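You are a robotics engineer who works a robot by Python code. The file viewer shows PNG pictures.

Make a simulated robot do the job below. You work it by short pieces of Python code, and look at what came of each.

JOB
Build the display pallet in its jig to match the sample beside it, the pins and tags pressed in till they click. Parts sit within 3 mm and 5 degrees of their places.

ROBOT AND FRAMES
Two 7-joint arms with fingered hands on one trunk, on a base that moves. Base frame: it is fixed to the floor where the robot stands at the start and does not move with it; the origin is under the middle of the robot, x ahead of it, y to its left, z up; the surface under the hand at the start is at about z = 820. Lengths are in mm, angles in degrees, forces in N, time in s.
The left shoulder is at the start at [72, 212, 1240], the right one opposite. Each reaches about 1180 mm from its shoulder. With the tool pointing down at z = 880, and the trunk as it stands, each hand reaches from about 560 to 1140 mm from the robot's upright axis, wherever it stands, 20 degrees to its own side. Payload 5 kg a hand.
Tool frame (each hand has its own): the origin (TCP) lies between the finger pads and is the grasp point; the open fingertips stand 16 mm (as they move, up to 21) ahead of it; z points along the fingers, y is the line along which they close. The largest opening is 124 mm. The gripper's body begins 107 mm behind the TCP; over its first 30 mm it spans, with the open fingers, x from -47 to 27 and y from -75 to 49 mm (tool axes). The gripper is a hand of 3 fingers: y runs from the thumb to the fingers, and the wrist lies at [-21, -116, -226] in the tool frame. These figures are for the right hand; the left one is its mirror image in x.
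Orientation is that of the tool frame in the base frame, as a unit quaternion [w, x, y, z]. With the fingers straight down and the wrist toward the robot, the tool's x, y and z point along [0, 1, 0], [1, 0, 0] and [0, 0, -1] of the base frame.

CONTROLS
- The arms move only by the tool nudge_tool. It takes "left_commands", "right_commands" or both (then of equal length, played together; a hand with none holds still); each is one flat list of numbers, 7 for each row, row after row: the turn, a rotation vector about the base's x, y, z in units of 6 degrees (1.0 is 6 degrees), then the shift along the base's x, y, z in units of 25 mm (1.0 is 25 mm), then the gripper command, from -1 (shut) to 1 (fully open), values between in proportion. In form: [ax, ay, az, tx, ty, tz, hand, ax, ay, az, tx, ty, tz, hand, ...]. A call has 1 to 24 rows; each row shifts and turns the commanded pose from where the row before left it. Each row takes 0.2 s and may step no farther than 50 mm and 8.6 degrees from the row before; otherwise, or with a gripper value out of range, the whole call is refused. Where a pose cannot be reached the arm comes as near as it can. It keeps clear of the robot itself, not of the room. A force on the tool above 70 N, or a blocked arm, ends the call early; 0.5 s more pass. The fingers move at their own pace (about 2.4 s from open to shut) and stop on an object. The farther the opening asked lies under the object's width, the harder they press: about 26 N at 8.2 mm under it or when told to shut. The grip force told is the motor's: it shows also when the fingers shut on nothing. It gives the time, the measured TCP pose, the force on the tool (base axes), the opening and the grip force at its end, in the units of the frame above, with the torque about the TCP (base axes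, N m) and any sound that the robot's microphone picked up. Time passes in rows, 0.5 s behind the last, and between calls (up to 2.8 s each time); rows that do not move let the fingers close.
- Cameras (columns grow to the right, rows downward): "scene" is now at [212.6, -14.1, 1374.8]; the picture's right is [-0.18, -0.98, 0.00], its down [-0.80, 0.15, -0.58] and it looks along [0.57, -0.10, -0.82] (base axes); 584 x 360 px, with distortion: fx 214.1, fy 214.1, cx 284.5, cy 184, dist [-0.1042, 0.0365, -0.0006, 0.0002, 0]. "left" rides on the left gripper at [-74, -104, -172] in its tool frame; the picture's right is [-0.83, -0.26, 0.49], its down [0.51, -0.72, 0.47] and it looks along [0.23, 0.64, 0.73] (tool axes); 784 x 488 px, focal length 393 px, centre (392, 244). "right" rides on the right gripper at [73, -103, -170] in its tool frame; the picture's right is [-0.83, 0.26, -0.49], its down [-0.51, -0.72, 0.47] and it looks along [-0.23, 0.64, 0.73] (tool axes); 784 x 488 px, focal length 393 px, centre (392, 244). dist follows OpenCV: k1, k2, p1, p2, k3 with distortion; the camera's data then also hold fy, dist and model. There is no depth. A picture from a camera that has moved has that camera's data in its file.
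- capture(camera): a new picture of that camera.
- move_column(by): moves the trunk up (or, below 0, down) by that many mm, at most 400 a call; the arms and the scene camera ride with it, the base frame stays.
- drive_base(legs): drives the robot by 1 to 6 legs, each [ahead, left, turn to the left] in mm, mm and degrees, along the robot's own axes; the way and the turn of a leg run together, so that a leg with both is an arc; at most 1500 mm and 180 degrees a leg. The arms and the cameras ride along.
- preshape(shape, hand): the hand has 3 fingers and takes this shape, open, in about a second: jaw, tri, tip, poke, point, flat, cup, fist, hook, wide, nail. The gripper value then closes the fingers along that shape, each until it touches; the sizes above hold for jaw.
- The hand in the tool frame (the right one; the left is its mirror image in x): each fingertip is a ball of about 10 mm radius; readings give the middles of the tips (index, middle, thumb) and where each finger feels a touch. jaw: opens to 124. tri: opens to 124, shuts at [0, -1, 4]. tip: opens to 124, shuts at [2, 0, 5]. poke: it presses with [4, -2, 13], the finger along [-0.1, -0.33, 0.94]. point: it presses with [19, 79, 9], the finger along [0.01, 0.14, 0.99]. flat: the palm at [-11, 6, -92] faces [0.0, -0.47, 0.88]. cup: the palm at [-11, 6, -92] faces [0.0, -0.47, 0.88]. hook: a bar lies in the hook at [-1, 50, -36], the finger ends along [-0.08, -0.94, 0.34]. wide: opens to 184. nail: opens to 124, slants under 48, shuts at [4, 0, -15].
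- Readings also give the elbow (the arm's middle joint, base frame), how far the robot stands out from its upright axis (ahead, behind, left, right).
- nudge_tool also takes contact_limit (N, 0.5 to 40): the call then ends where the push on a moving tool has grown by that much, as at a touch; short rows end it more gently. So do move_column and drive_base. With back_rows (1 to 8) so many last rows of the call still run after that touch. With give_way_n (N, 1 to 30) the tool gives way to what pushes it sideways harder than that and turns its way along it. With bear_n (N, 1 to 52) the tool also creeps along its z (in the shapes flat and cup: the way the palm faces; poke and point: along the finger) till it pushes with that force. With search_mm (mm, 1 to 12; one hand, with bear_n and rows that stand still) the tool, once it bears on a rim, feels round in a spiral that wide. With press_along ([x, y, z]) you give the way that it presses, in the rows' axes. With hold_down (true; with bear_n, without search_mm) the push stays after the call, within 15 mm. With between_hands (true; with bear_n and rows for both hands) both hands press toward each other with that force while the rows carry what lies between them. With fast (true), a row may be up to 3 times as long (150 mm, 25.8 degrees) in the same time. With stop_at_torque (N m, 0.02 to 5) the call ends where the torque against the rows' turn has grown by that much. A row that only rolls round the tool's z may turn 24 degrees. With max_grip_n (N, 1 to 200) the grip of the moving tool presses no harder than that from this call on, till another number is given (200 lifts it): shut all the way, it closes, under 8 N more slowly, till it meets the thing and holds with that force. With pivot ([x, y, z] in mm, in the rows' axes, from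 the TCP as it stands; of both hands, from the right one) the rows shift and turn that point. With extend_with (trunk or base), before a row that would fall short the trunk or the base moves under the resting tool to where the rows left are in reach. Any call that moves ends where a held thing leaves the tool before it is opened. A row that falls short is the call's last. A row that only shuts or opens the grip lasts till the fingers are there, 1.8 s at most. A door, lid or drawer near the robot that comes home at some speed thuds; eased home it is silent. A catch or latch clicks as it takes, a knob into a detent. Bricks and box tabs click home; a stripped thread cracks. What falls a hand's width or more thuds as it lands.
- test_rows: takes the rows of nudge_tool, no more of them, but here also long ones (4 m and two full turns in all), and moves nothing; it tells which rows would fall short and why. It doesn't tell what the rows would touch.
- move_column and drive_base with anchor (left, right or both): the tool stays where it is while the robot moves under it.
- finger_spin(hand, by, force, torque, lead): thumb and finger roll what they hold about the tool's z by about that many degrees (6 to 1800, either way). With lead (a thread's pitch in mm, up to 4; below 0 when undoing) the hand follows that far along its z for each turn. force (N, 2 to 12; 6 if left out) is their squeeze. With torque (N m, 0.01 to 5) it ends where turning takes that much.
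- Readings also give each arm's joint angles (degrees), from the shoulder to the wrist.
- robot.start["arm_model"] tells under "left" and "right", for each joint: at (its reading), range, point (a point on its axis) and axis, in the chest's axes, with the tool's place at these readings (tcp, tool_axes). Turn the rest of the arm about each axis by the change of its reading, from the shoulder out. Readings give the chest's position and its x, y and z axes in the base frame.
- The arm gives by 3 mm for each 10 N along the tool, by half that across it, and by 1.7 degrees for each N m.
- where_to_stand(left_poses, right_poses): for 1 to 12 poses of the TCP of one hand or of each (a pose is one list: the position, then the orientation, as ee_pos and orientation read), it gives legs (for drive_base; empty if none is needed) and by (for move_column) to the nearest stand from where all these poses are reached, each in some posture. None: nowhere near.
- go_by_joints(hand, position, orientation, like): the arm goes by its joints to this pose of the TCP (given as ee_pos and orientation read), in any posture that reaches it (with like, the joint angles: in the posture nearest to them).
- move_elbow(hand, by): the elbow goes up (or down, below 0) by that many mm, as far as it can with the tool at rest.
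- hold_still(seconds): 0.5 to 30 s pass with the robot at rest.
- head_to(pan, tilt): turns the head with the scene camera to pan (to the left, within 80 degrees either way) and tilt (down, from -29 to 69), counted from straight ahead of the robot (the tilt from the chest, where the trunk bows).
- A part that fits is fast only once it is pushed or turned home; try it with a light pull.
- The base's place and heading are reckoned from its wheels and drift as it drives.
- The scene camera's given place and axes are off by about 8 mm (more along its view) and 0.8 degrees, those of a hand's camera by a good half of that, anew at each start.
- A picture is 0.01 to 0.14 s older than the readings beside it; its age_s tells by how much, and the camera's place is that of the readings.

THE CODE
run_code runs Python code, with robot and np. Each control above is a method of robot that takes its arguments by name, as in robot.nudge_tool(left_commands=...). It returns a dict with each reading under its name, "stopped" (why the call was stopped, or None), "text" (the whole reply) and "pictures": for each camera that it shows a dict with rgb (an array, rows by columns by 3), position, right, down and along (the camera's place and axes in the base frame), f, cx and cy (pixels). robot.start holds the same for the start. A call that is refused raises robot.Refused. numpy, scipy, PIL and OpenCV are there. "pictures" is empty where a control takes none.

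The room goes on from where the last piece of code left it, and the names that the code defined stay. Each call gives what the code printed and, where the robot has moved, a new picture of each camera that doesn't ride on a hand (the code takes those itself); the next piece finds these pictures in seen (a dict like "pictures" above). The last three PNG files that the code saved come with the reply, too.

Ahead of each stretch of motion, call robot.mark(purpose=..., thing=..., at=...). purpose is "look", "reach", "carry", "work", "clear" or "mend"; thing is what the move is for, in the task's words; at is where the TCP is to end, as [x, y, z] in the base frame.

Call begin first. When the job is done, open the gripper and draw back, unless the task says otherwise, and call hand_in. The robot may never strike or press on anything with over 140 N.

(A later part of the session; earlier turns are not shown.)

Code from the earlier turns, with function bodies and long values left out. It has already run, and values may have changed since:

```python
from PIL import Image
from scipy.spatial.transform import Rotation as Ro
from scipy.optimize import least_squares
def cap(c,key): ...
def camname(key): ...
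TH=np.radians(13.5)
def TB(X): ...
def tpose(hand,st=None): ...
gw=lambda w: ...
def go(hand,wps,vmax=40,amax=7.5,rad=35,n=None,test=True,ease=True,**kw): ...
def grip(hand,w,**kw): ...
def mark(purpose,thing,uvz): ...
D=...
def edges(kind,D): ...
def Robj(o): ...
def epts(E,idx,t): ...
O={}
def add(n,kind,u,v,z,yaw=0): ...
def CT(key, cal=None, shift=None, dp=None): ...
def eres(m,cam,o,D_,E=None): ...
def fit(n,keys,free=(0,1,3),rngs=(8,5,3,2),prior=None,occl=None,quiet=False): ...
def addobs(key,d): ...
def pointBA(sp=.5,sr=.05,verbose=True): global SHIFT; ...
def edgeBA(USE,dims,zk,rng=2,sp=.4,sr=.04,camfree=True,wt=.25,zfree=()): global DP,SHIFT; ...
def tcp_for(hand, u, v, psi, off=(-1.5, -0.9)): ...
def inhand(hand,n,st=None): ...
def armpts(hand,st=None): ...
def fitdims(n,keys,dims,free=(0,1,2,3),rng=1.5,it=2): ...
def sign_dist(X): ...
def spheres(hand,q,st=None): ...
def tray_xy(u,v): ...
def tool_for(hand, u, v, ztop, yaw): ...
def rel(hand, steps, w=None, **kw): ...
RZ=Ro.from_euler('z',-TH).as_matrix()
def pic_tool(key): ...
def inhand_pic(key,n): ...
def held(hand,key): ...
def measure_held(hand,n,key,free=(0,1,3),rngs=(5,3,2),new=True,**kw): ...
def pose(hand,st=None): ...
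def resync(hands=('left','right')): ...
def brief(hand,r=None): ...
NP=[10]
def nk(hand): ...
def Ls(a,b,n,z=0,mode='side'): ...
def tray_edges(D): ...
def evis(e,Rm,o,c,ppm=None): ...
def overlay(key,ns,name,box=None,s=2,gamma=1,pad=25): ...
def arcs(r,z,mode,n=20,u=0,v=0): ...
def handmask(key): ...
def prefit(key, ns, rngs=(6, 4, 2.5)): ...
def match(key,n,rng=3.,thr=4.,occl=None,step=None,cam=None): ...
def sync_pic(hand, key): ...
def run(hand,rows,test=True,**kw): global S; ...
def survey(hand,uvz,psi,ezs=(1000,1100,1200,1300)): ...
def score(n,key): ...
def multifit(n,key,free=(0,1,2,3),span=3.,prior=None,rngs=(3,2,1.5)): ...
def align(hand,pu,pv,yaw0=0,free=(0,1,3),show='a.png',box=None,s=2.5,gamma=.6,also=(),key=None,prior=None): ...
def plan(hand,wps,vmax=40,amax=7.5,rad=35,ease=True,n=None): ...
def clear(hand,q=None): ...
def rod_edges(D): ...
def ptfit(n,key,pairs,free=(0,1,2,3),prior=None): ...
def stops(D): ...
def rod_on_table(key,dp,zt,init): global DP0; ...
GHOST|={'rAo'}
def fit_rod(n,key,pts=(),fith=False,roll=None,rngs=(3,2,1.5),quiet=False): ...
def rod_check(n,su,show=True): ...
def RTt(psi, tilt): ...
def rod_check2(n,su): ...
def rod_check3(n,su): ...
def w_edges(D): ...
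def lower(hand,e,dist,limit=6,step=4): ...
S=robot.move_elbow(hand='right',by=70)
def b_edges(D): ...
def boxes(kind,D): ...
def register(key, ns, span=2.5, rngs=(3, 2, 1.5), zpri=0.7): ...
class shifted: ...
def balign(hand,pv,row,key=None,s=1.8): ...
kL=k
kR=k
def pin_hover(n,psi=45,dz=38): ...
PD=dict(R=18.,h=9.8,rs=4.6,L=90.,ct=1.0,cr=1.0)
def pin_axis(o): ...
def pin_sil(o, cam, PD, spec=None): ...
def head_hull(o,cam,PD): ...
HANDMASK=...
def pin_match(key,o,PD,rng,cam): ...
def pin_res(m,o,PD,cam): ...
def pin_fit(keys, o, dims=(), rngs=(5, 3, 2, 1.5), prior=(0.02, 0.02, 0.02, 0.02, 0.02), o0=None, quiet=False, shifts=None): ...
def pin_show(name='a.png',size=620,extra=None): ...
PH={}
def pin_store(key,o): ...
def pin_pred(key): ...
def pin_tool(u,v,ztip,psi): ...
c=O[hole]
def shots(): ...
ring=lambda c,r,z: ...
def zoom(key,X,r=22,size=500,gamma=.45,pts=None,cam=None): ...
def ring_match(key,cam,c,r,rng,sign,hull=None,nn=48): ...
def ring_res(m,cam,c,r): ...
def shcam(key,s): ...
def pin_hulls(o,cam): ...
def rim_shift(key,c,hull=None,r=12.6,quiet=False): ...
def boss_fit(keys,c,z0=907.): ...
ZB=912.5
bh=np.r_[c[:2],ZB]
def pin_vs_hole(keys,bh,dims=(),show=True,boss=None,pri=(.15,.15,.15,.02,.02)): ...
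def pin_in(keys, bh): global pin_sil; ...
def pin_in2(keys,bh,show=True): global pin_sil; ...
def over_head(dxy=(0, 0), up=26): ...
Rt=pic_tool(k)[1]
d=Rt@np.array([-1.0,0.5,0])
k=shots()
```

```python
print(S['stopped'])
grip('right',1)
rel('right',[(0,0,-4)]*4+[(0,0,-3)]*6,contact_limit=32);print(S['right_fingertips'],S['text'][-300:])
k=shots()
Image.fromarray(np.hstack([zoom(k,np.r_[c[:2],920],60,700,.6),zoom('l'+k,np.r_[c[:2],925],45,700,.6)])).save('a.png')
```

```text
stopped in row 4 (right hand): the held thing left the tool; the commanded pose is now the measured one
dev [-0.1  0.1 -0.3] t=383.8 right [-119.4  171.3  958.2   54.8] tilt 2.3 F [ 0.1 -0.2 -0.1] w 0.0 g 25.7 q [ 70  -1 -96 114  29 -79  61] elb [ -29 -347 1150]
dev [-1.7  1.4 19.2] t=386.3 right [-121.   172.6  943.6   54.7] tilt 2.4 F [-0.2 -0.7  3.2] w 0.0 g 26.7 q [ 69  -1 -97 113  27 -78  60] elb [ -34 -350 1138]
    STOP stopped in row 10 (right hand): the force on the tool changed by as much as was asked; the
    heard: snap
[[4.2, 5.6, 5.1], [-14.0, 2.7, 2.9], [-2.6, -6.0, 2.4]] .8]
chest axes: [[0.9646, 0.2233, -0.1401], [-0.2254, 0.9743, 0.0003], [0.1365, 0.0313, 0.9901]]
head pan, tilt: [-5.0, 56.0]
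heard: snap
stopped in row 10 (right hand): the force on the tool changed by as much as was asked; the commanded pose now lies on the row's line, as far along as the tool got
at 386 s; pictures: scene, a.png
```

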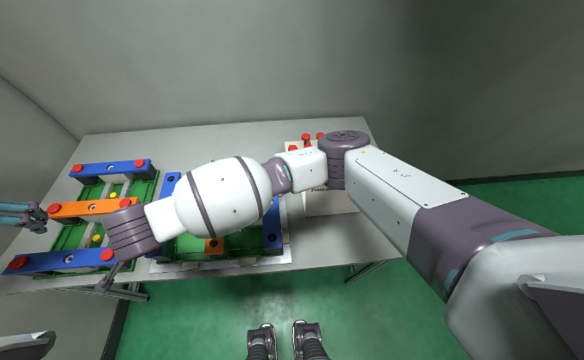

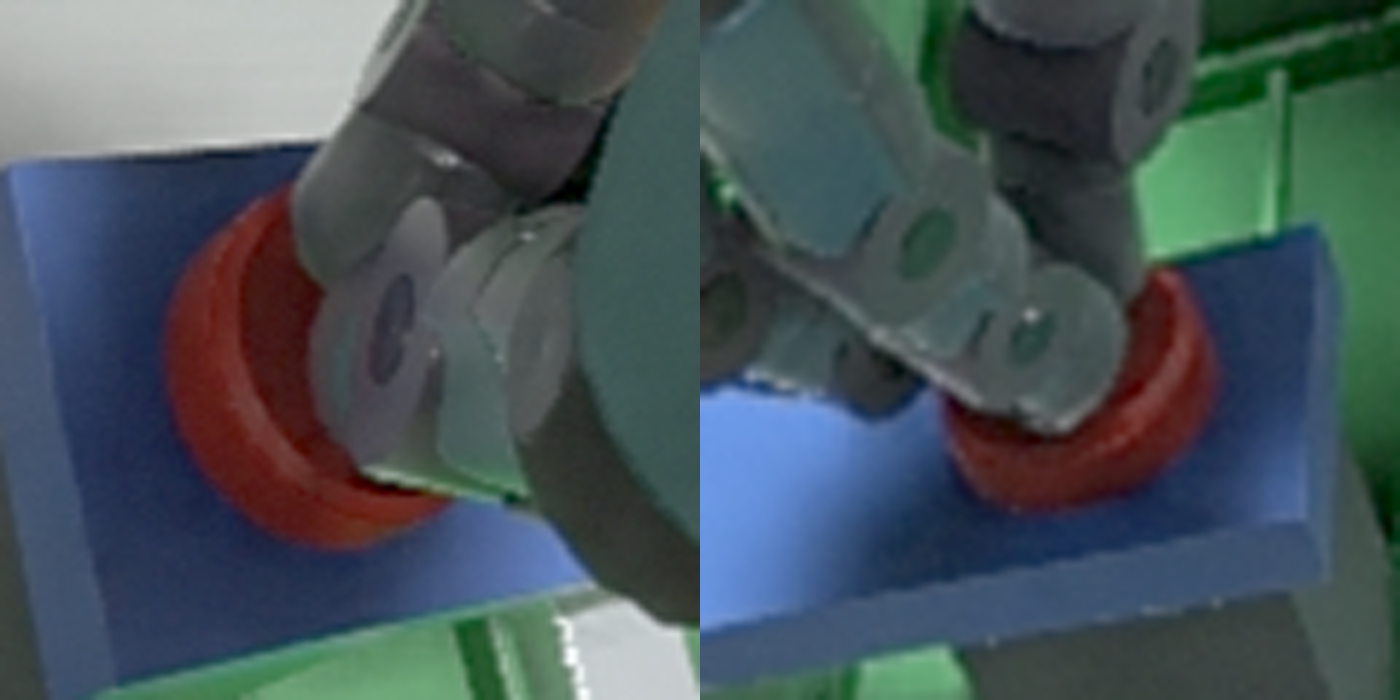

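```python
D['ph']=8.6; 
if 'GHOST' in globals(): print(GHOST)
def seat_pin(n,hole): O[n]=np.r_[O[hole][:2],921.,0,0,0]
seat_pin('p4','k2')
for n in['p1','p2','p3','p5','p6']: O[n][2]=911.5
def pin_hover(n,psi=45,dz=36):
    o=O[n];xy=tcp_for('right',o[0],o[1],psi,off=(-4,2.2)); return (xy[0],xy[1],o[2]+dz)
def to_pin(n):
    h=pin_hover(n);p=tpose('right');mark('reach','pin',(h[0],h[1],912));d=np.array(h[:2])-p[:2];d/=np.linalg.norm(d)
    go('right',[(p[0]+4*d[0],p[1]+4*d[1],985,None,12),(h[0]-18*d[0],h[1]-18*d[1],985,45,44),(*h,45,44)],vmax=48,rad=28)
    print(clear('right'));return look_pin(n)
def look_pin(n):
    k=nk('right');cap('right',k);O[n][2]=911.5
    fit(n,k,free=(0,1,2),rngs=(5,3,2,1.5),prior=[.05,.05,.8]);print(pic_tool(k)[0],'in hand',inhand_pic(k,n)[0])
    overlay(k,[n],'a.png',s=3,box=(250,240,600,488),gamma=.7);return k
k=to_pin('p1')
cap('left','l'+k);Image.fromarray(zoom('l'+k,np.r_[O['k2'][:2],915],60,700,.8)).save('b.png')
```

```text
{'k2o', 'k6o', 'rAo', 'k1o', 'k5o'}
dev [ 1.8 -0.8 -0.7] t=389.8 right [ 220.3 -272.9  946.8   45.1] tilt 0.6 F [-0.2  0.   0. ] w 44.6 g 0.0 q [ 78  46 -88 102  64 -45  16] elb [-111 -713 1255]
{'sign': 129, 'cam_sign': 111, 'sample': 583, 'pallet': 206}
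p1 ['right99'] [ 223.58 -271.67  911.56   -6.71    0.      0.  ] d [0.76 1.69 0.06] n 41 mad 0.37
[ 220.45 -271.78  947.87] in hand [-1.89  2.52 36.31]
at 390 s; pictures: scene, a.png, b.png
```

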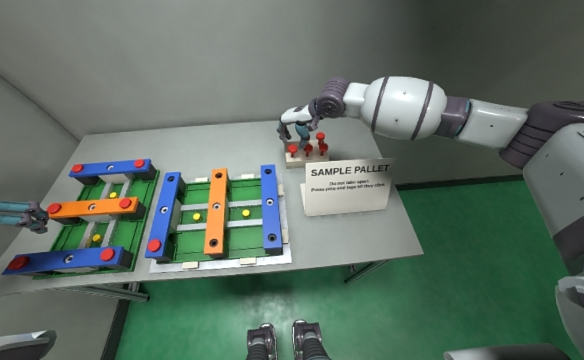

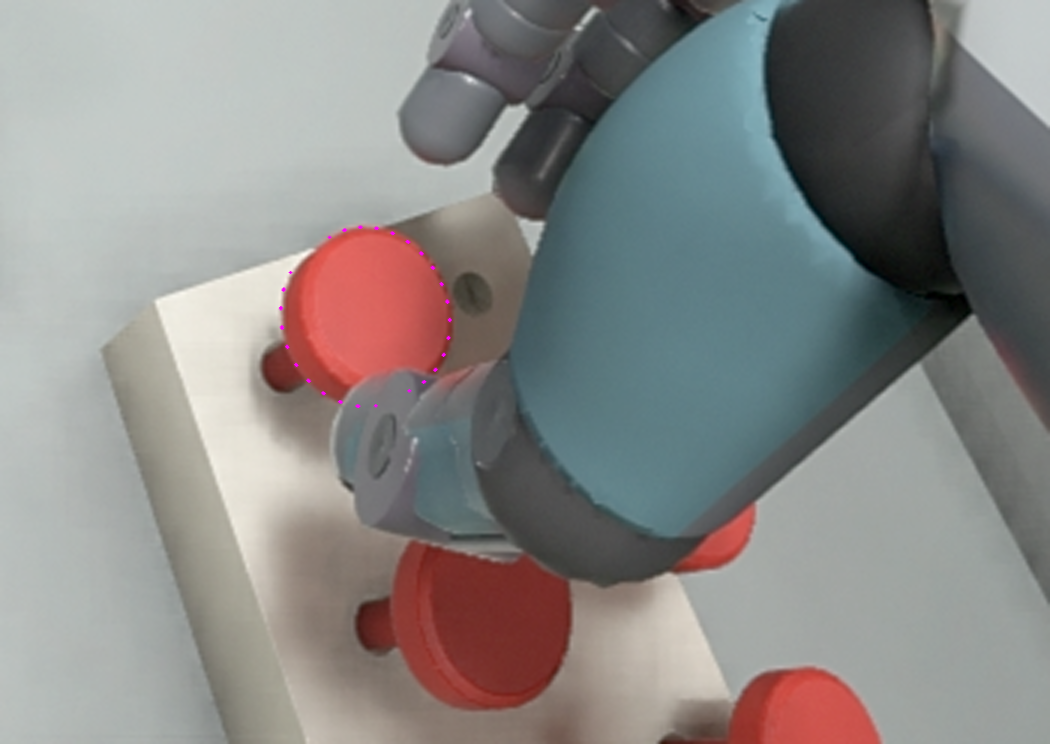

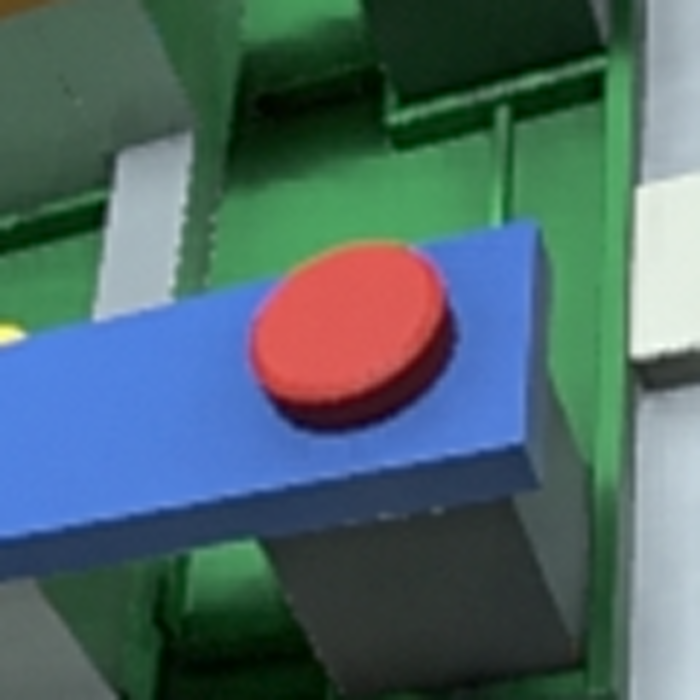

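```python
D['ph']=9.8;O['p4'][2]=922.5
def down_on_pin(n,k):
    fit(n,k,free=(0,1,2),rngs=(3,2,1.5),prior=[.05,.05,.8])
    t=inhand_pic(k,n)[0]; Rt=pic_tool(k)[1]; d=Rt@(t-np.array([-4.2,2.6,0.0])); print(t,d)
    rel('right',[tuple(d*[f1,f1,f2]) for f1,f2 in((.6,.25),(.4,.35),(0,.25),(0,.15))],w=42)
    return look_pin(n)
k=down_on_pin('p1',k)
```

```text
p1 ['right99'] [ 224.06 -271.77  911.53   -6.71    0.      0.  ] d [ 0.47 -0.1  -0.03] n 41 mad 0.32
[-2.3   2.78 36.34] [ -1.2    1.14 -36.35]
dev [ 0.5 -1.2 -0.6] t=390.9 right [ 218.3 -272.4  910.3   45.1] tilt 0.6 F [-0.2  0.4 -0.1] w 43.7 g 0.1 q [ 76  45 -89 100  61 -43  17] elb [-115 -707 1239]
p1 ['right100'] [ 221.88 -270.26  913.12   -6.71    0.      0.  ] d [-2.17  1.51  1.62] n 34 mad 0.13
[ 216.9  -269.41  911.21] in hand [-4.14  2.9  -1.9 ]
at 391 s; pictures: scene, a.png
```

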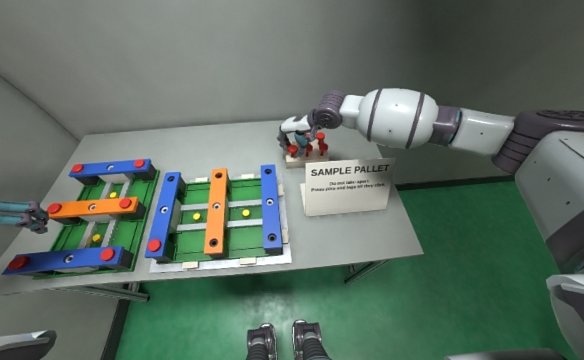

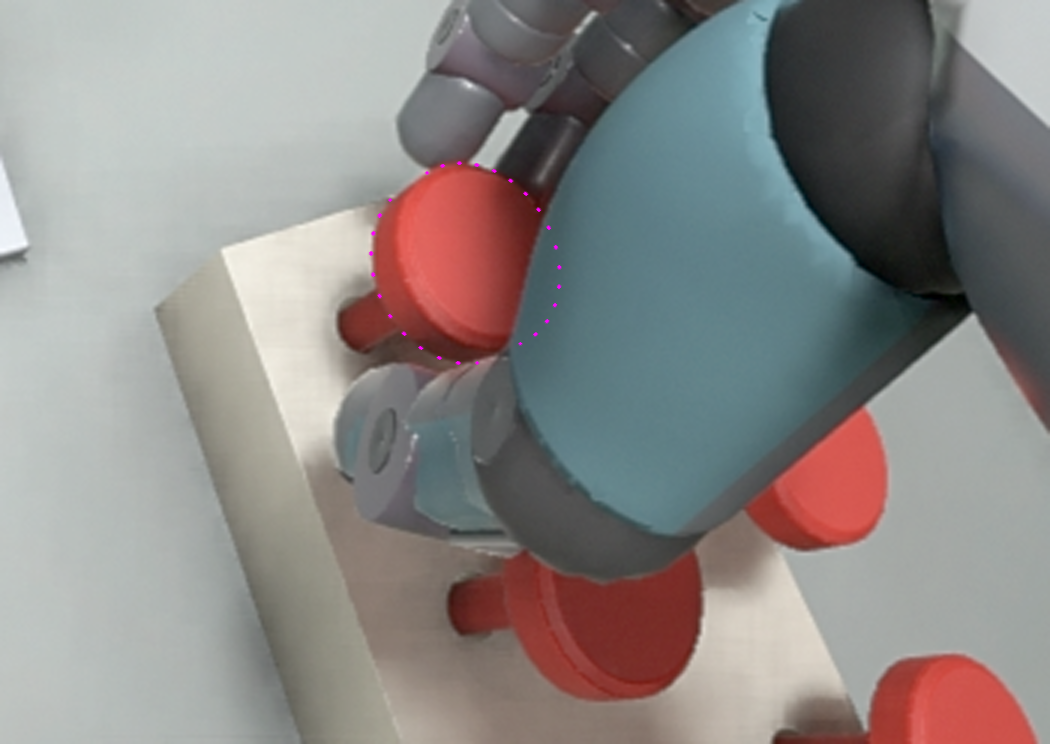

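```python
PD['R']=17.8;PD['h']=9.
def carry_pin(n,hole,psi):
    global bh,c
    grip('right',16);k=nk('right');cap('right',k)
    pt,Rt=pic_tool(k);o=np.r_[pt+Rt@[-4,2.4,-1.5],0,0]
    # the shank still stands in the rack: take its lean from the part that shows
    L=PD['L'];PD['L']=50.;global pin_sil;ps=pin_sil
    def ps2(o,cam,PD_,spec=None): return ps(o,cam,PD_,[s for s in ps(o,cam,PD_)[0] if s[0]!='tip'] if spec is None else spec)
    pin_sil=ps2
    try: o=pin_fit([k],o,rngs=(4,3,2,1.5),prior=(.5,.5,.5,.6,.6))
    finally: pin_sil=ps;PD['L']=L
    pin_store(k,o);print(PH)
    c=O[hole];bh=np.r_[c[:2],ZB];tg=pin_tool(c[0],c[1],920,psi);p=tpose('right');d=np.array(tg[:2])-p[:2];d/=np.linalg.norm(d)
    mark('carry','pin',(tg[0],tg[1],933))
    rows=plan('right',[(p[0],p[1],1042,None,16),(tg[0]-14*d[0],tg[1]-14*d[1],1038,tg[3],16),(*tg,16)],46,7,25,True,None)
    r0=rows[0].copy();f=lambda s:np.r_[r0[:6]*s,r0[6]]
    run('right',np.vstack([f(.3),f(.7),rows[1:]]));print(clear('right'))
    k=shots();return k
k=carry_pin('p1','k1',50)
o2,tip=pin_vs_hole([k,'s'+k,'l'+k],bh)
```

```text
dev [ 0.2 -0.7 -0.1] t=392.2 right [ 218.2 -272.4  910.6   45.1] tilt 0.6 F [-0.1 -0.1  0.3] w 27.7 g 25.9 q [ 76  45 -89 100  61 -43  17] elb [-115 -707 1239]
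    right_touch: [[4.6, 16.3, 5.1], [-12.0, 16.9, 5.6], [-1.3, -17.0, 3.1]]
pin [ 221.18 -271.63  912.81    0.36   -2.81] {} n [25] mad 0.09 shifts []
{'t': array([-4.51,  1.51, -1.35]), 'a': array([ 0.02, -0.04, -1.  ])}
dev [ 0.4 -0.7  1.3] t=395.8 right [ 117.9  170.  1012.4   49.9] tilt 2.8 F [-0.4 -0.4 -0.2] w 27.6 g 26.2 q [ 83   1 -90  89  53 -63  44] elb [  15 -367 1252]
    right_touch: [[4.5, 15.7, 5.1], [-11.7, 17.0, 5.2], [-1.0, -17.7, 3.2]]
{'sign': 199, 'cam_sign': 458, 'sample': 292, 'pallet': 248}
right102 rim shift [0.48 1.37 0.26] 39 mad 0.06
sright102 rim shift [ 0.02  0.51 -0.06] 30 mad 0.05
pin [ 122.08  168.07 1014.56    0.08    2.03] L 92.3 tip [118.8  168.19 922.32] tip-hole [-3.27 -0.75  9.82] mad 0.12 n [53, 47]
at 396 s; pictures: scene, a.png
```

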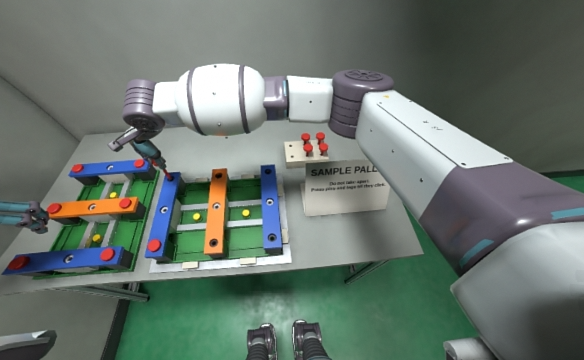

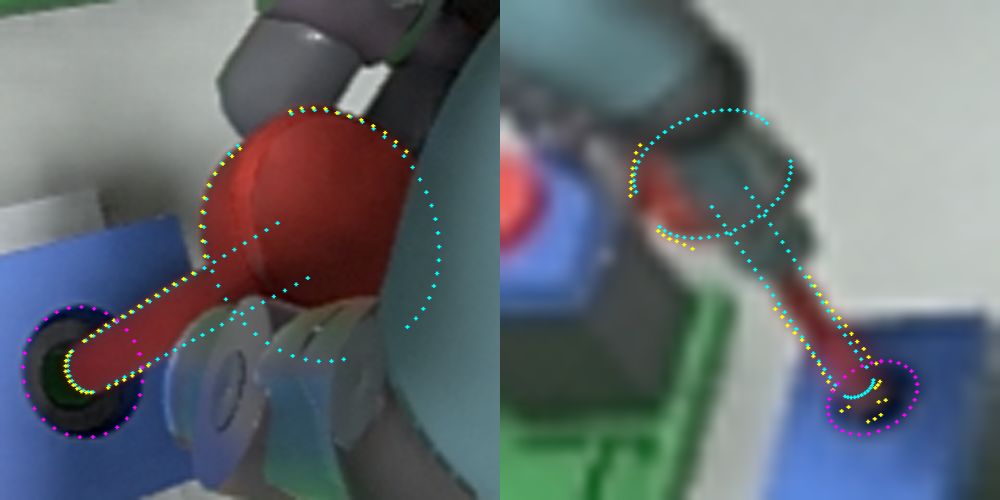

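```python
def boss_off(key,bh,o=None):
    hull=None if o is None else pin_hulls(o,CT(key))+([HANDMASK] if camname(key)=='right' else[])
    s=rim_shift(key,bh,hull,quiet=True);cam=shcam(key,s);x=np.array([bh[0],bh[1],5.4]);z=bh[2]-7.2
    for rg in(2.5,1.5,1):
        m=ring_match(key,cam,[x[0],x[1],z],x[2],rg,1,hull)
        q=least_squares(lambda y:np.r_[ring_res(m,cam,[y[0],y[1],z],y[2]),(y[2]-5.4)*3],x,loss='cauchy',f_scale=.3);x=q.x
    print(key,'boss off',(x[:2]-bh[:2]).round(2),'r %.2f'%x[2],len(m),'mad %.2f'%np.median(np.abs(q.fun)))
    return x[:2]-bh[:2],zoom(key,bh-[0,0,4],int(cam['f']*17/np.linalg.norm(cam['position']-bh)),400,.5,np.vstack([ring(bh,12.6,bh[2]),ring(x,x[2],z)]),cam)
b0,im0=boss_off(kR,np.r_[O['k2'][:2],ZB]);b,im=boss_off(k,bh,pin_pred(k));Image.fromarray(np.hstack([im0,im])).save('b.png')
def right_pin(o2,b,dz,bias=(0,0)):
    e=bh[:2]+b-o2[:2]+bias;print('head move',e,'turn',-o2[3:5])
    rel('right',[(e[0]*f,e[1]*f,dz*f,0,-o2[3]*f,-o2[4]*f) for f in(.6,.4)])
right_pin(o2,np.zeros(2),-5,(-.5,0))
k=shots();o2,tip=pin_vs_hole([k,'s'+k,'l'+k],bh)
```

```text
right88 boss off [0.47 0.29] r 6.92 48 mad 0.09
right102 boss off [0.67 0.5 ] r 7.07 30 mad 0.11
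head move [-0.51  0.87] turn [-0.08 -2.03]
dev [0.8 0.9 0. ] t=396.4 right [ 118.   172.2 1006.6   49.8] tilt 1.6 F [ 0.4  0.  -0.8] w 27.2 g 26.2 q [ 83   1 -90  90  51 -62  45] elb [  17 -367 1250]
    right_touch: [[5.2, 15.6, 5.3], [-12.2, 16.5, 4.7], [-2.1, -17.0, 3.6]]
right103 rim shift [ 0.25 -0.23  0.16] 40 mad 0.06
sright103 rim shift [ 0.12  0.5  -0.06] 28 mad 0.06
pin [ 121.36  170.03 1008.62   -0.02    0.18] L 92.3 tip [121.07 170.01 916.32] tip-hole [-1.    1.07  3.82] mad 0.14 n [53, 39]
at 396 s; pictures: scene, b.png, a.png
```

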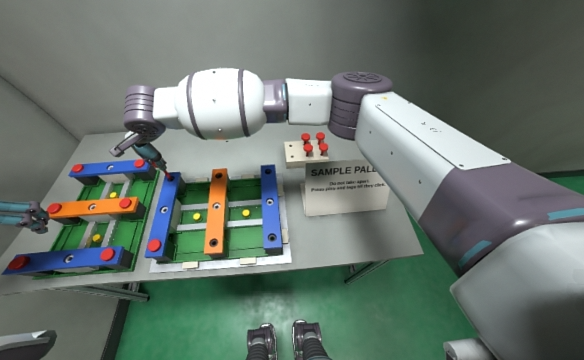

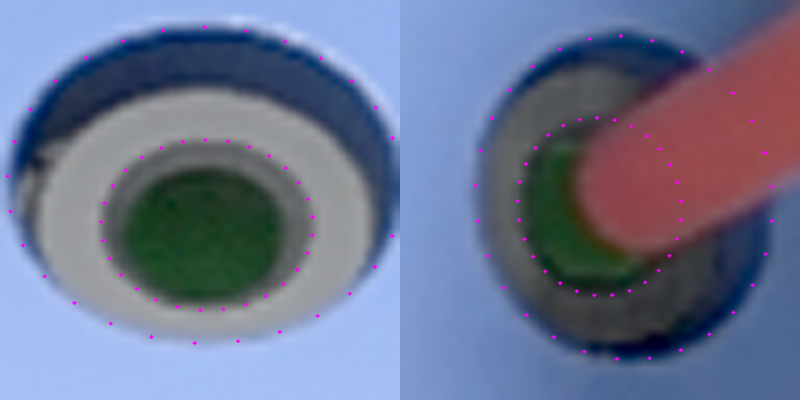

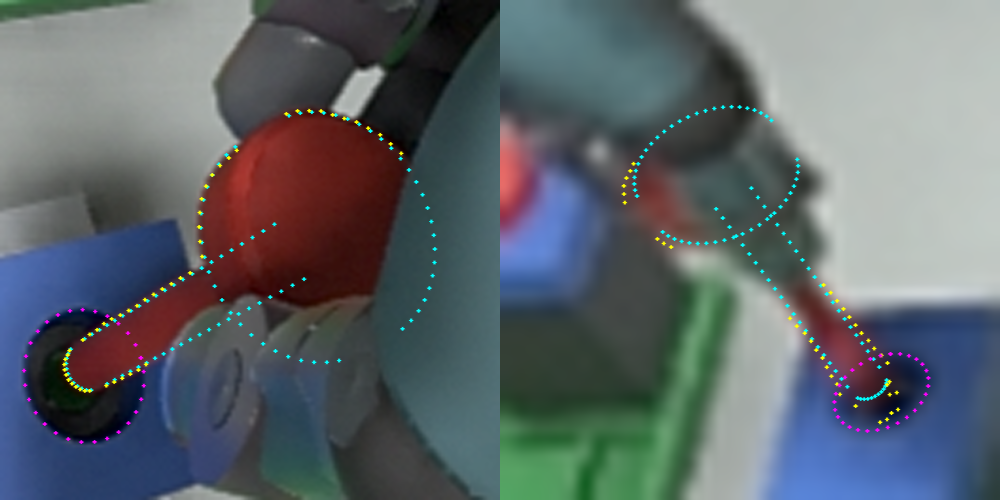

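```python
def boss_off(key,bh,o=None):
    hull=None if o is None else pin_hulls(o,CT(key))+([HANDMASK] if camname(key)=='right' else[])
    s=rim_shift(key,bh,hull,quiet=True);cam=shcam(key,s);x=np.array([bh[0],bh[1],6.9]);z=bh[2]-5.7
    for rg in(2,1.5,1):
        m=ring_match(key,cam,[x[0],x[1],z],x[2],rg,1,hull)
        q=least_squares(lambda y:np.r_[ring_res(m,cam,[y[0],y[1],z],y[2]),(y[2]-6.9)*3],x,loss='cauchy',f_scale=.3);x=q.x
    print(key,'boss off',(x[:2]-bh[:2]).round(2),'r %.2f'%x[2],len(m),'mad %.2f'%np.median(np.abs(q.fun)))
    return x[:2]-bh[:2],zoom(key,bh-[0,0,4],int(cam['f']*17/np.linalg.norm(cam['position']-bh)),400,.5,np.vstack([ring(bh,12.6,bh[2]),ring(x,x[2],z)]),cam)
def feed(e,turn=(0,0),zend=933.):
    p=tpose('right');tot=p[2]-zend+5.5-10;n=int(np.ceil(tot/5))
    rel('right',[(e[0]*.7,e[1]*.7,-2.5,0,turn[0]*.7,turn[1]*.7),(e[0]*.3,e[1]*.3,-3.5,0,turn[0]*.3,turn[1]*.3),(0,0,-4)]+[(0,0,-tot/n)]*n,contact_limit=15);print(S['right_torque'],clear('right'))
    k=shots();Image.fromarray(zoom(k,np.r_[c[:2],925],70,700,.6)).save('a.png');return k
k=feed((0.5,-0.8))
```

```text
dev [-1.6  0.2  4.2] t=400.2 right [116.3 171.  931.7  49.8] tilt 1.5 F [ 0.3 -1.2  8.4] w 27.0 g 26.8 q [ 78   0 -93  86  46 -58  44] elb [   1 -361 1206]
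    right_touch: [[5.6, 16.2, 5.6], [-13.2, 17.0, 4.8], [-1.9, -17.0, 2.8]]
[-0.03, -0.01, -0.02] {'sign': 149, 'cam_sign': 433, 'sample': 215, 'pallet': 172}
at 400 s; pictures: scene, a.png
```

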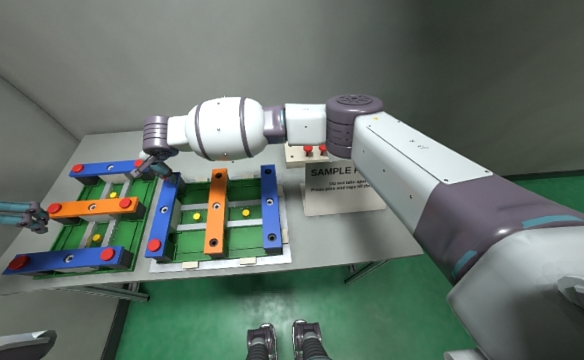

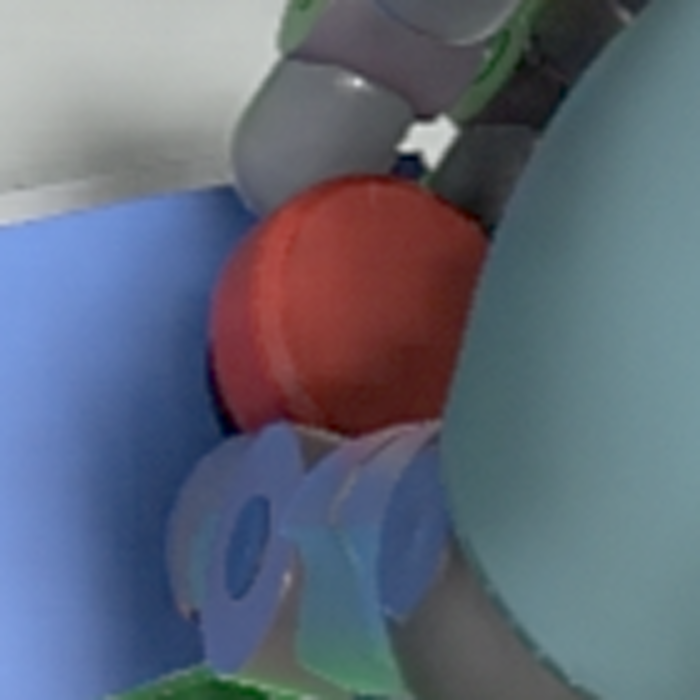

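```python
def press_pin():
    p=tpose('right');mark('work','pin',(p[0],p[1],943))
    rel('right',[(0,0,4.5)],w=42)
    z=tpose('right')[2];up=960-z;Rz=Ro.from_euler('z',TH).as_matrix();d=(RZ@pose('right')[1])@np.array([-1.,1.5,0])
    rows=[np.r_[0,0,0,Rz@[d[0]*f,d[1]*f,up*g]/25,gw(w)] for f,g,w in[(0,.45,42),(.6,.45,42),(.4,.1,30)]]+[np.r_[0,0,0,0,0,0,gw(1)]]
    run('right',rows)
    if S['stopped']: return
    z=tpose('right')[2];tot=z-923;n=int(np.ceil(tot/3.6))
    rel('right',[(0,0,-tot/n)]*n,contact_limit=30)
    k=shots();Image.fromarray(zoom(k,np.r_[c[:2],920],70,700,.6)).save('a.png');return k
k=press_pin()
```

```text
dev [ 0.2  1.1 -1.7] t=400.9 right [117.6 172.  931.8  49.7] tilt 1.5 F [ 0.  -0.4  1.1] w 30.1 g 0.1 q [ 78   0 -93  86  46 -58  44] elb [   3 -362 1208]
    right_touch: [[3.7, 16.7, 5.5], [-12.1, 17.4, 4.9], [-3.0, -16.1, 3.5]]
dev [-0.4 -0.9 -2.4] t=403.7 right [118.8 170.9 957.6  49.7] tilt 1.5 F [-0.5 -0.9  0.4] w 0.2 g 26.0 q [ 80   1 -92  87  48 -59  44] elb [   7 -365 1223]
dev [ 2.9  2.8 20.9] t=406.3 right [121.9 174.2 943.9  49.9] tilt 0.6 F [-0.1 -0.4  3.6] w 0.2 g 25.5 q [ 78   1 -92  86  46 -58  44] elb [   1 -361 1211]
    STOP stopped in row 11 (right hand): the force on the tool changed by as much as was asked; the
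    heard: snap
at 406 s; pictures: scene, a.png
```

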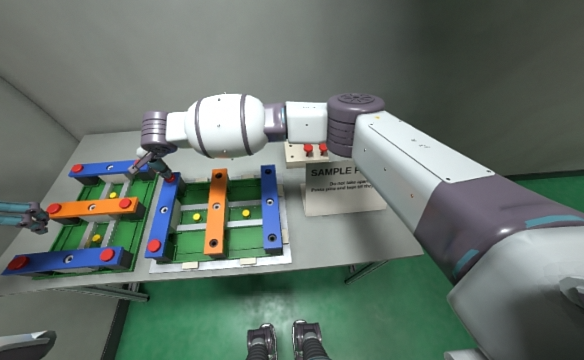

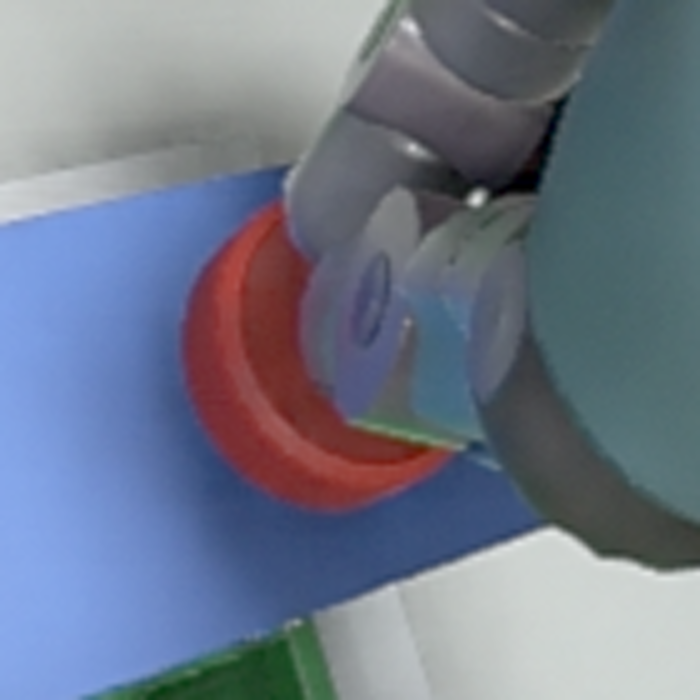

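```python
O['p1']=np.r_[O['k1'][:2],922.5,0,0,0]
k=to_pin('p5')
k=down_on_pin('p5',k)
```

```text
dev [ 0.2  0.4 -0.2] t=409.6 right [ 277.8 -332.3  947.3   45.3] tilt 0.0 F [0.1 0.2 1.3] w 43.6 g 0.0 q [ 80  47 -90  92  76 -41   2] elb [-113 -717 1267]
{'sign': 135, 'cam_sign': 127, 'sample': 639, 'pallet': 234}
p5 ['right106'] [ 283.14 -331.56  911.8     5.77    0.      0.  ] d [1.16 2.47 0.3 ] n 40 mad 0.12
[ 278.22 -330.13  946.3 ] in hand [-4.44  2.42 34.51]
p5 ['right106'] [ 283.02 -331.6   911.99    5.77    0.      0.  ] d [-0.12 -0.04  0.19] n 39 mad 0.13
[-4.39  2.31 34.32] [ -0.01  -0.36 -34.32]
dev [-0.2  1.8 -1.9] t=410.7 right [ 277.5 -331.1  911.2   45.3] tilt 0.0 F [ 0.4 -0.2 -0.2] w 42.9 g 0.1 q [ 78  46 -90  90  75 -39   0] elb [-115 -709 1251]
p5 ['right107'] [ 281.92 -332.64  911.48    5.77    0.      0.  ] d [-1.1  -1.04 -0.02] n 31 mad 0.12
[ 277.77 -331.39  911.12] in hand [-3.83  2.04 -0.37]
at 411 s; pictures: scene, a.png
```

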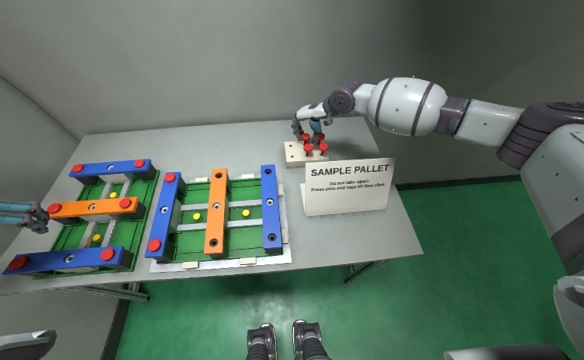

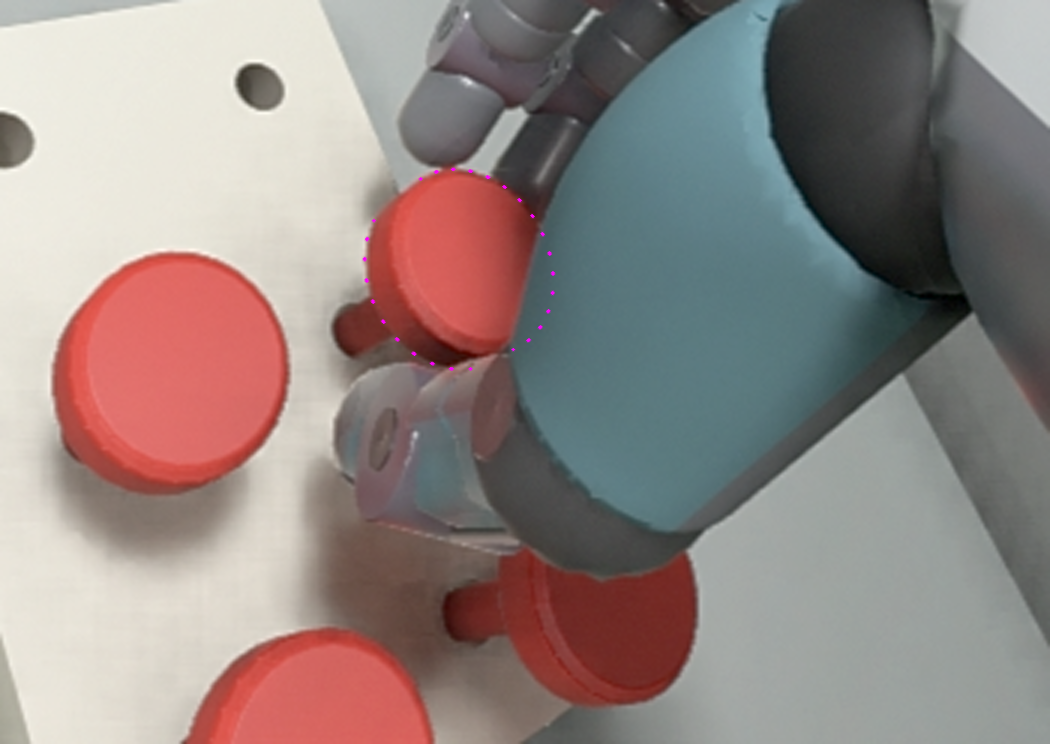

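```python
def carry_pin(n,hole,psi):
    global bh,c
    o_=O[n][:3].copy();k0='right%d'%NP[0];t0=inhand_pic(k0,n)[0]
    grip('right',16);k=nk('right');cap('right',k)
    fit(n,k,free=(0,1,2),rngs=(3,2,1.5),prior=[.05,.05,.5],quiet=True);t1=inhand_pic(k,n)[0]
    ray=t1-np.array([73,-103,-170.]);t1=t1+ray*(t0[2]-t1[2])/ray[2];print('head before, after closing',t0,t1)
    pt,Rt=pic_tool(k);a=Rt.T@[0,0,1.]+np.r_[(t1-t0)[:2],0]/90;PH['t']=t1;PH['a']=a/np.linalg.norm(a)
    c=O[hole];bh=np.r_[c[:2],ZB];tg=pin_tool(c[0],c[1],919,psi);p=tpose('right');d=np.array(tg[:2])-p[:2];d/=np.linalg.norm(d)
    mark('carry','pin',(tg[0],tg[1],933))
    rows=plan('right',[(p[0],p[1],1042,None,16),(tg[0]-14*d[0],tg[1]-14*d[1],1038,tg[3],16),(*tg,16)],46,7,25,True,None)
    r0=rows[0].copy();f=lambda s:np.r_[r0[:6]*s,r0[6]]
    run('right',np.vstack([f(.3),f(.7),rows[1:]]));print(clear('right'))
    k=shots();return k
k=carry_pin('p5','k3',50)
o2,tip=pin_vs_hole([k,'s'+k,'l'+k],bh)
b,im=boss_off(k,bh,pin_pred(k));b0,im0=boss_off(kL,bh);Image.fromarray(np.hstack([im0,im])).save('b.png')
```

```text
dev [-0.2  0.9 -1.4] t=411.9 right [ 277.4 -331.4  911.    45.3] tilt 0.0 F [ 0.2 -0.   0.2] w 30.5 g 17.9 q [ 78  46 -90  90  75 -39   1] elb [-115 -709 1251]
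    right_touch: [[5.5, 17.2, 4.6], [-12.0, 17.6, 4.0], [-2.4, -16.7, 3.4]]
head before, after closing [-3.83  2.04 -0.37] [-4.56  2.04 -0.37]
dev [-1.   0.1 -2.4] t=415.8 right [-125.6    3.  1008.5   49.7] tilt 0.5 F [0.  0.1 0.3] w 27.3 g 18.3 q [ 76  18 -95 135  33 -82  67] elb [ -19 -506 1199]
    right_touch: [[5.4, 15.9, 4.6], [-11.4, 16.6, 4.0], [-2.0, -16.9, 3.8]]
{'sign': 157, 'cam_sign': 437, 'sample': 393, 'pallet': 223}
right109 rim shift [1.67 1.6  0.2 ] 39 mad 0.09
sright109 rim shift [0.97 0.84 0.07] 21 mad 0.04
lright109 rim shift [ 1.26 -1.27 -0.  ] 38 mad 0.07
pin [-118.47    2.42 1008.19    0.58    1.44] L 92.3 tip [-120.79    3.36  915.93] tip-hole [-1.04  1.82  3.43] mad 0.19 n [35, 30]
right109 boss off [ 0.65 -0.84] r 6.90 1 mad 0.00
left80 boss off [0.81 0.66] r 6.95 48 mad 0.10
at 416 s; pictures: scene, a.png, b.png
```

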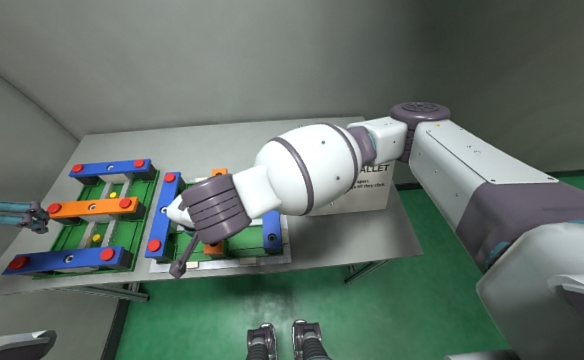

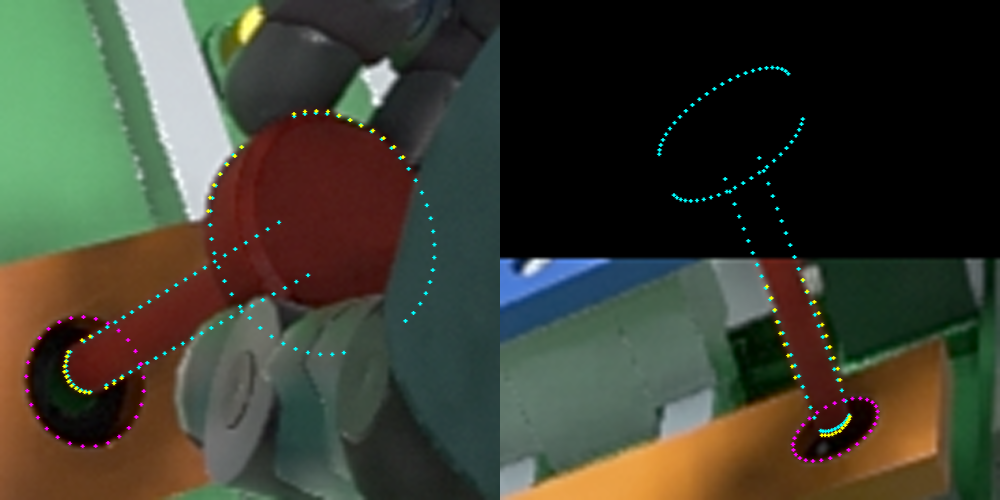

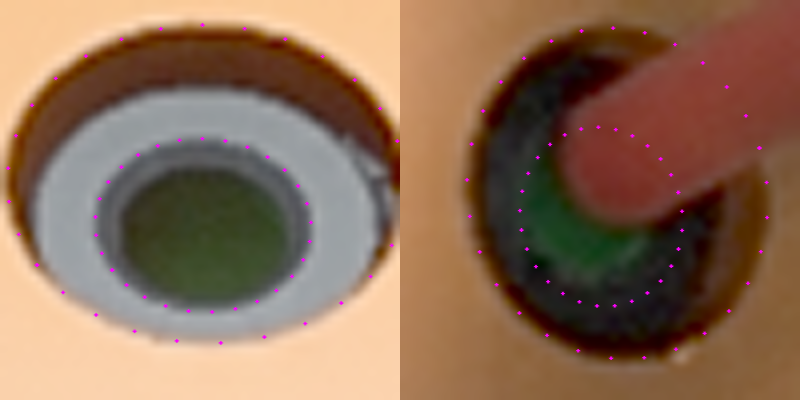

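```python
def feed(e,turn=(0,0),zend=933.):
    p=tpose('right');tot=p[2]-zend+5.5-7;n=int(np.ceil(tot/5))
    rel('right',[(e[0]*.7,e[1]*.7,-1,0,turn[0]*.7,turn[1]*.7),(e[0]*.3,e[1]*.3,-2.5,0,turn[0]*.3,turn[1]*.3),(0,0,-3.5)]+[(0,0,-tot/n)]*n,contact_limit=15);print(S['right_torque'],clear('right'))
    k=shots();Image.fromarray(zoom(k,np.r_[c[:2],925],70,700,.6)).save('a.png');return k
e=bh[:2]+b0-o2[:2];print(e)
k=feed(e,-o2[3:5])
```

```text
[-0.48 -0.21]
dev [ 1.2 -0.3  4. ] t=420.1 right [-124.2    2.5  931.5   50. ] tilt 1.8 F [ 1.1 -0.8 10.6] w 28.5 g 26.3 q [  71   18 -102  131   23  -78   67] elb [ -37 -513 1161]
    right_touch: [[4.9, 15.5, 3.3], [-11.7, 16.6, 4.0], [-1.7, -18.3, 3.2]]
[-0.04, 0.02, -0.01] {'sign': 127, 'cam_sign': 409, 'sample': 346, 'pallet': 158}
at 420 s; pictures: scene, a.png
```

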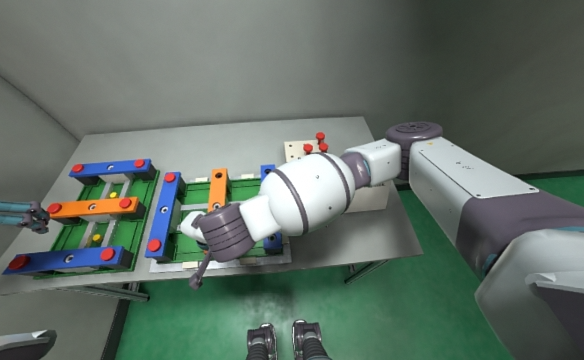

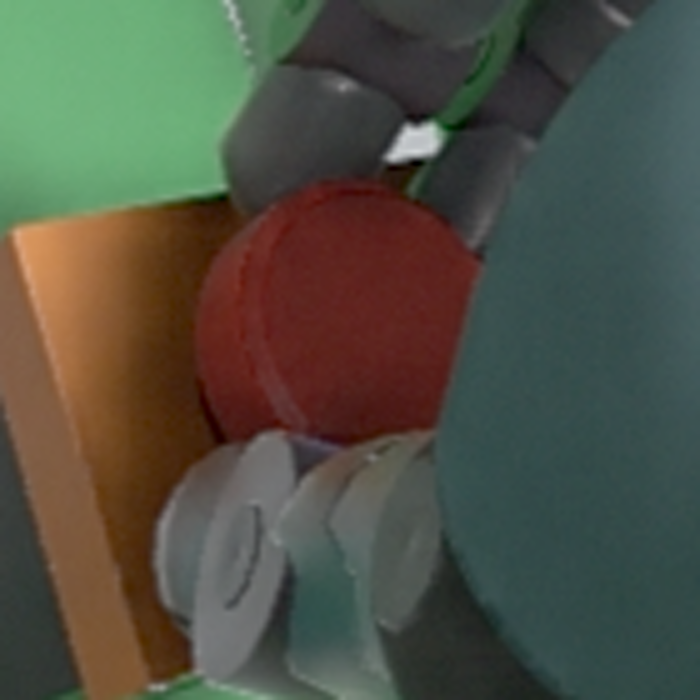

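```python
def press_pin():
    p=tpose('right');mark('work','pin',(p[0],p[1],943))
    run('right',[[0,0,0,0,0,5/25,gw(40)],[0,0,0,0,0,0,gw(40)]],False)
    z=tpose('right')[2];up=961-z;Rz=Ro.from_euler('z',TH).as_matrix();d=(RZ@pose('right')[1])@np.array([-.5,-.5,0])
    rows=[np.r_[0,0,0,Rz@[d[0]*f,d[1]*f,up*g]/25,gw(w)] for f,g,w in[(0,.5,40),(.6,.4,40),(.4,.1,28)]]+[np.r_[0,0,0,0,0,0,gw(1)]]
    run('right',rows)
    if S['stopped']: return
    z=tpose('right')[2];tot=z-923;n=int(np.ceil(tot/3.6))
    rel('right',[(0,0,-tot/n)]*n,contact_limit=30)
    k=shots();Image.fromarray(zoom(k,np.r_[c[:2],920],70,700,.6)).save('a.png');return k
k=press_pin()
```

```text
dev [-0.5 -0.3 -0.8] t=420.9 right [-125.4    2.3  933.1   49.8] tilt 1.8 F [ 0.8 -0.1  0. ] w 33.2 g 0.1 q [  71   19 -102  131   23  -78   67] elb [ -36 -511 1158]
    right_touch: [[4.1, 18.0, 5.2], [-11.7, 18.3, 3.8], None]
dev [-1.5 -0.7 -1. ] t=423.8 right [-126.5    1.2  960.    49.8] tilt 1.8 F [ 0.1  0.6 -0.3] w 0.0 g 17.7 q [  73   18 -100  133   26  -80   67] elb [ -30 -508 1177]
dev [ 0.7  1.9 21.3] t=426.4 right [-124.8    3.5  944.3   49.8] tilt 1.7 F [-1.   0.7  1.8] w 0.0 g 26.2 q [  72   18 -101  132   24  -79   67] elb [ -35 -510 1164]
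    STOP stopped in row 10 (right hand): the force on the tool changed by as much as was asked; the
    heard: snap
at 427 s; pictures: scene, a.png
```

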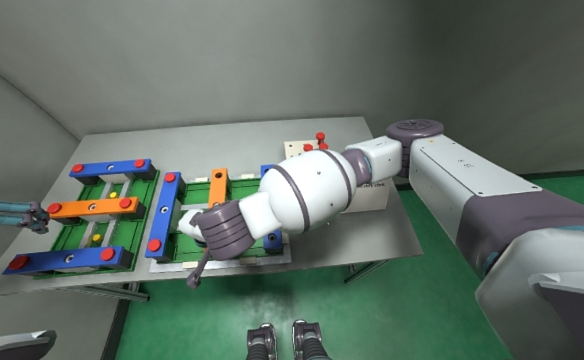

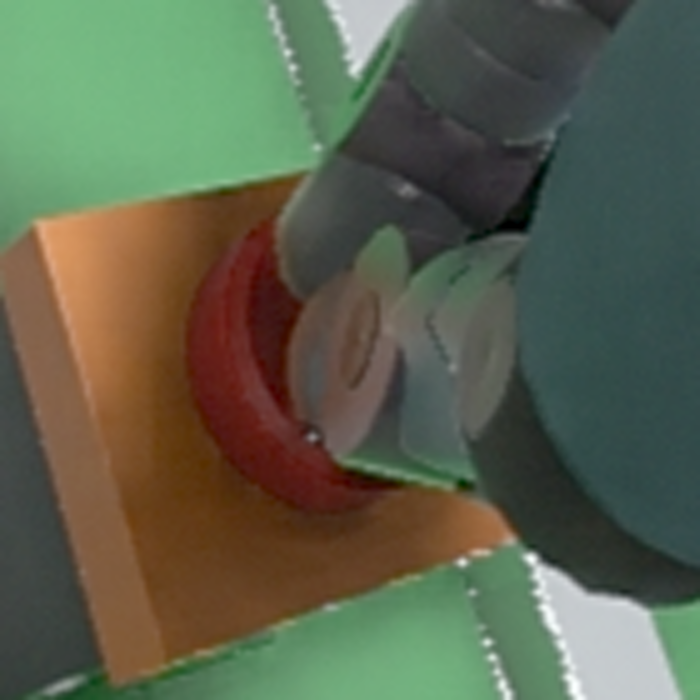

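```python
O['p5']=np.r_[O['k3'][:2],922.5,0,0,0]
k=to_pin('p2')
k=down_on_pin('p2',k)
```

```text
dev [-0.6 -3.4 -0.6] t=429.7 right [ 217.5 -335.6  946.9   45.2] tilt 0.5 F [ 0.2 -0.5 -0.6] w 42.9 g 0.1 q [ 84  51 -97 102  71 -38  11] elb [-135 -743 1299]
{'sign': 138, 'cam_sign': 108, 'sample': 641, 'pallet': 236}
p2 ['right112'] [ 221.05 -332.04  911.63   -5.38    0.      0.  ] d [-1.4   1.43  0.13] n 44 mad 0.10
[ 216.42 -334.55  945.83] in hand [-1.47  5.31 34.16]
p2 ['right112'] [ 221.   -332.05  911.71   -5.38    0.      0.  ] d [-0.05 -0.01  0.08] n 44 mad 0.10
[-1.45  5.27 34.08] [ -0.22   3.62 -34.1 ]
dev [-2.2 -0.4 -0.9] t=430.8 right [ 215.5 -330.2  912.3   45.2] tilt 0.6 F [ 0.7 -1.5  0.3] w 43.4 g 0.0 q [ 82  50 -98 100  68 -36  12] elb [-130 -737 1281]
p2 ['right113'] [ 224.04 -331.72  911.86   -5.38    0.      0.  ] d [3.04 0.34 0.36] n 32 mad 0.15
[ 217.98 -329.76  913.16] in hand [-5.66  2.9   1.3 ]
at 431 s; pictures: scene, a.png
```

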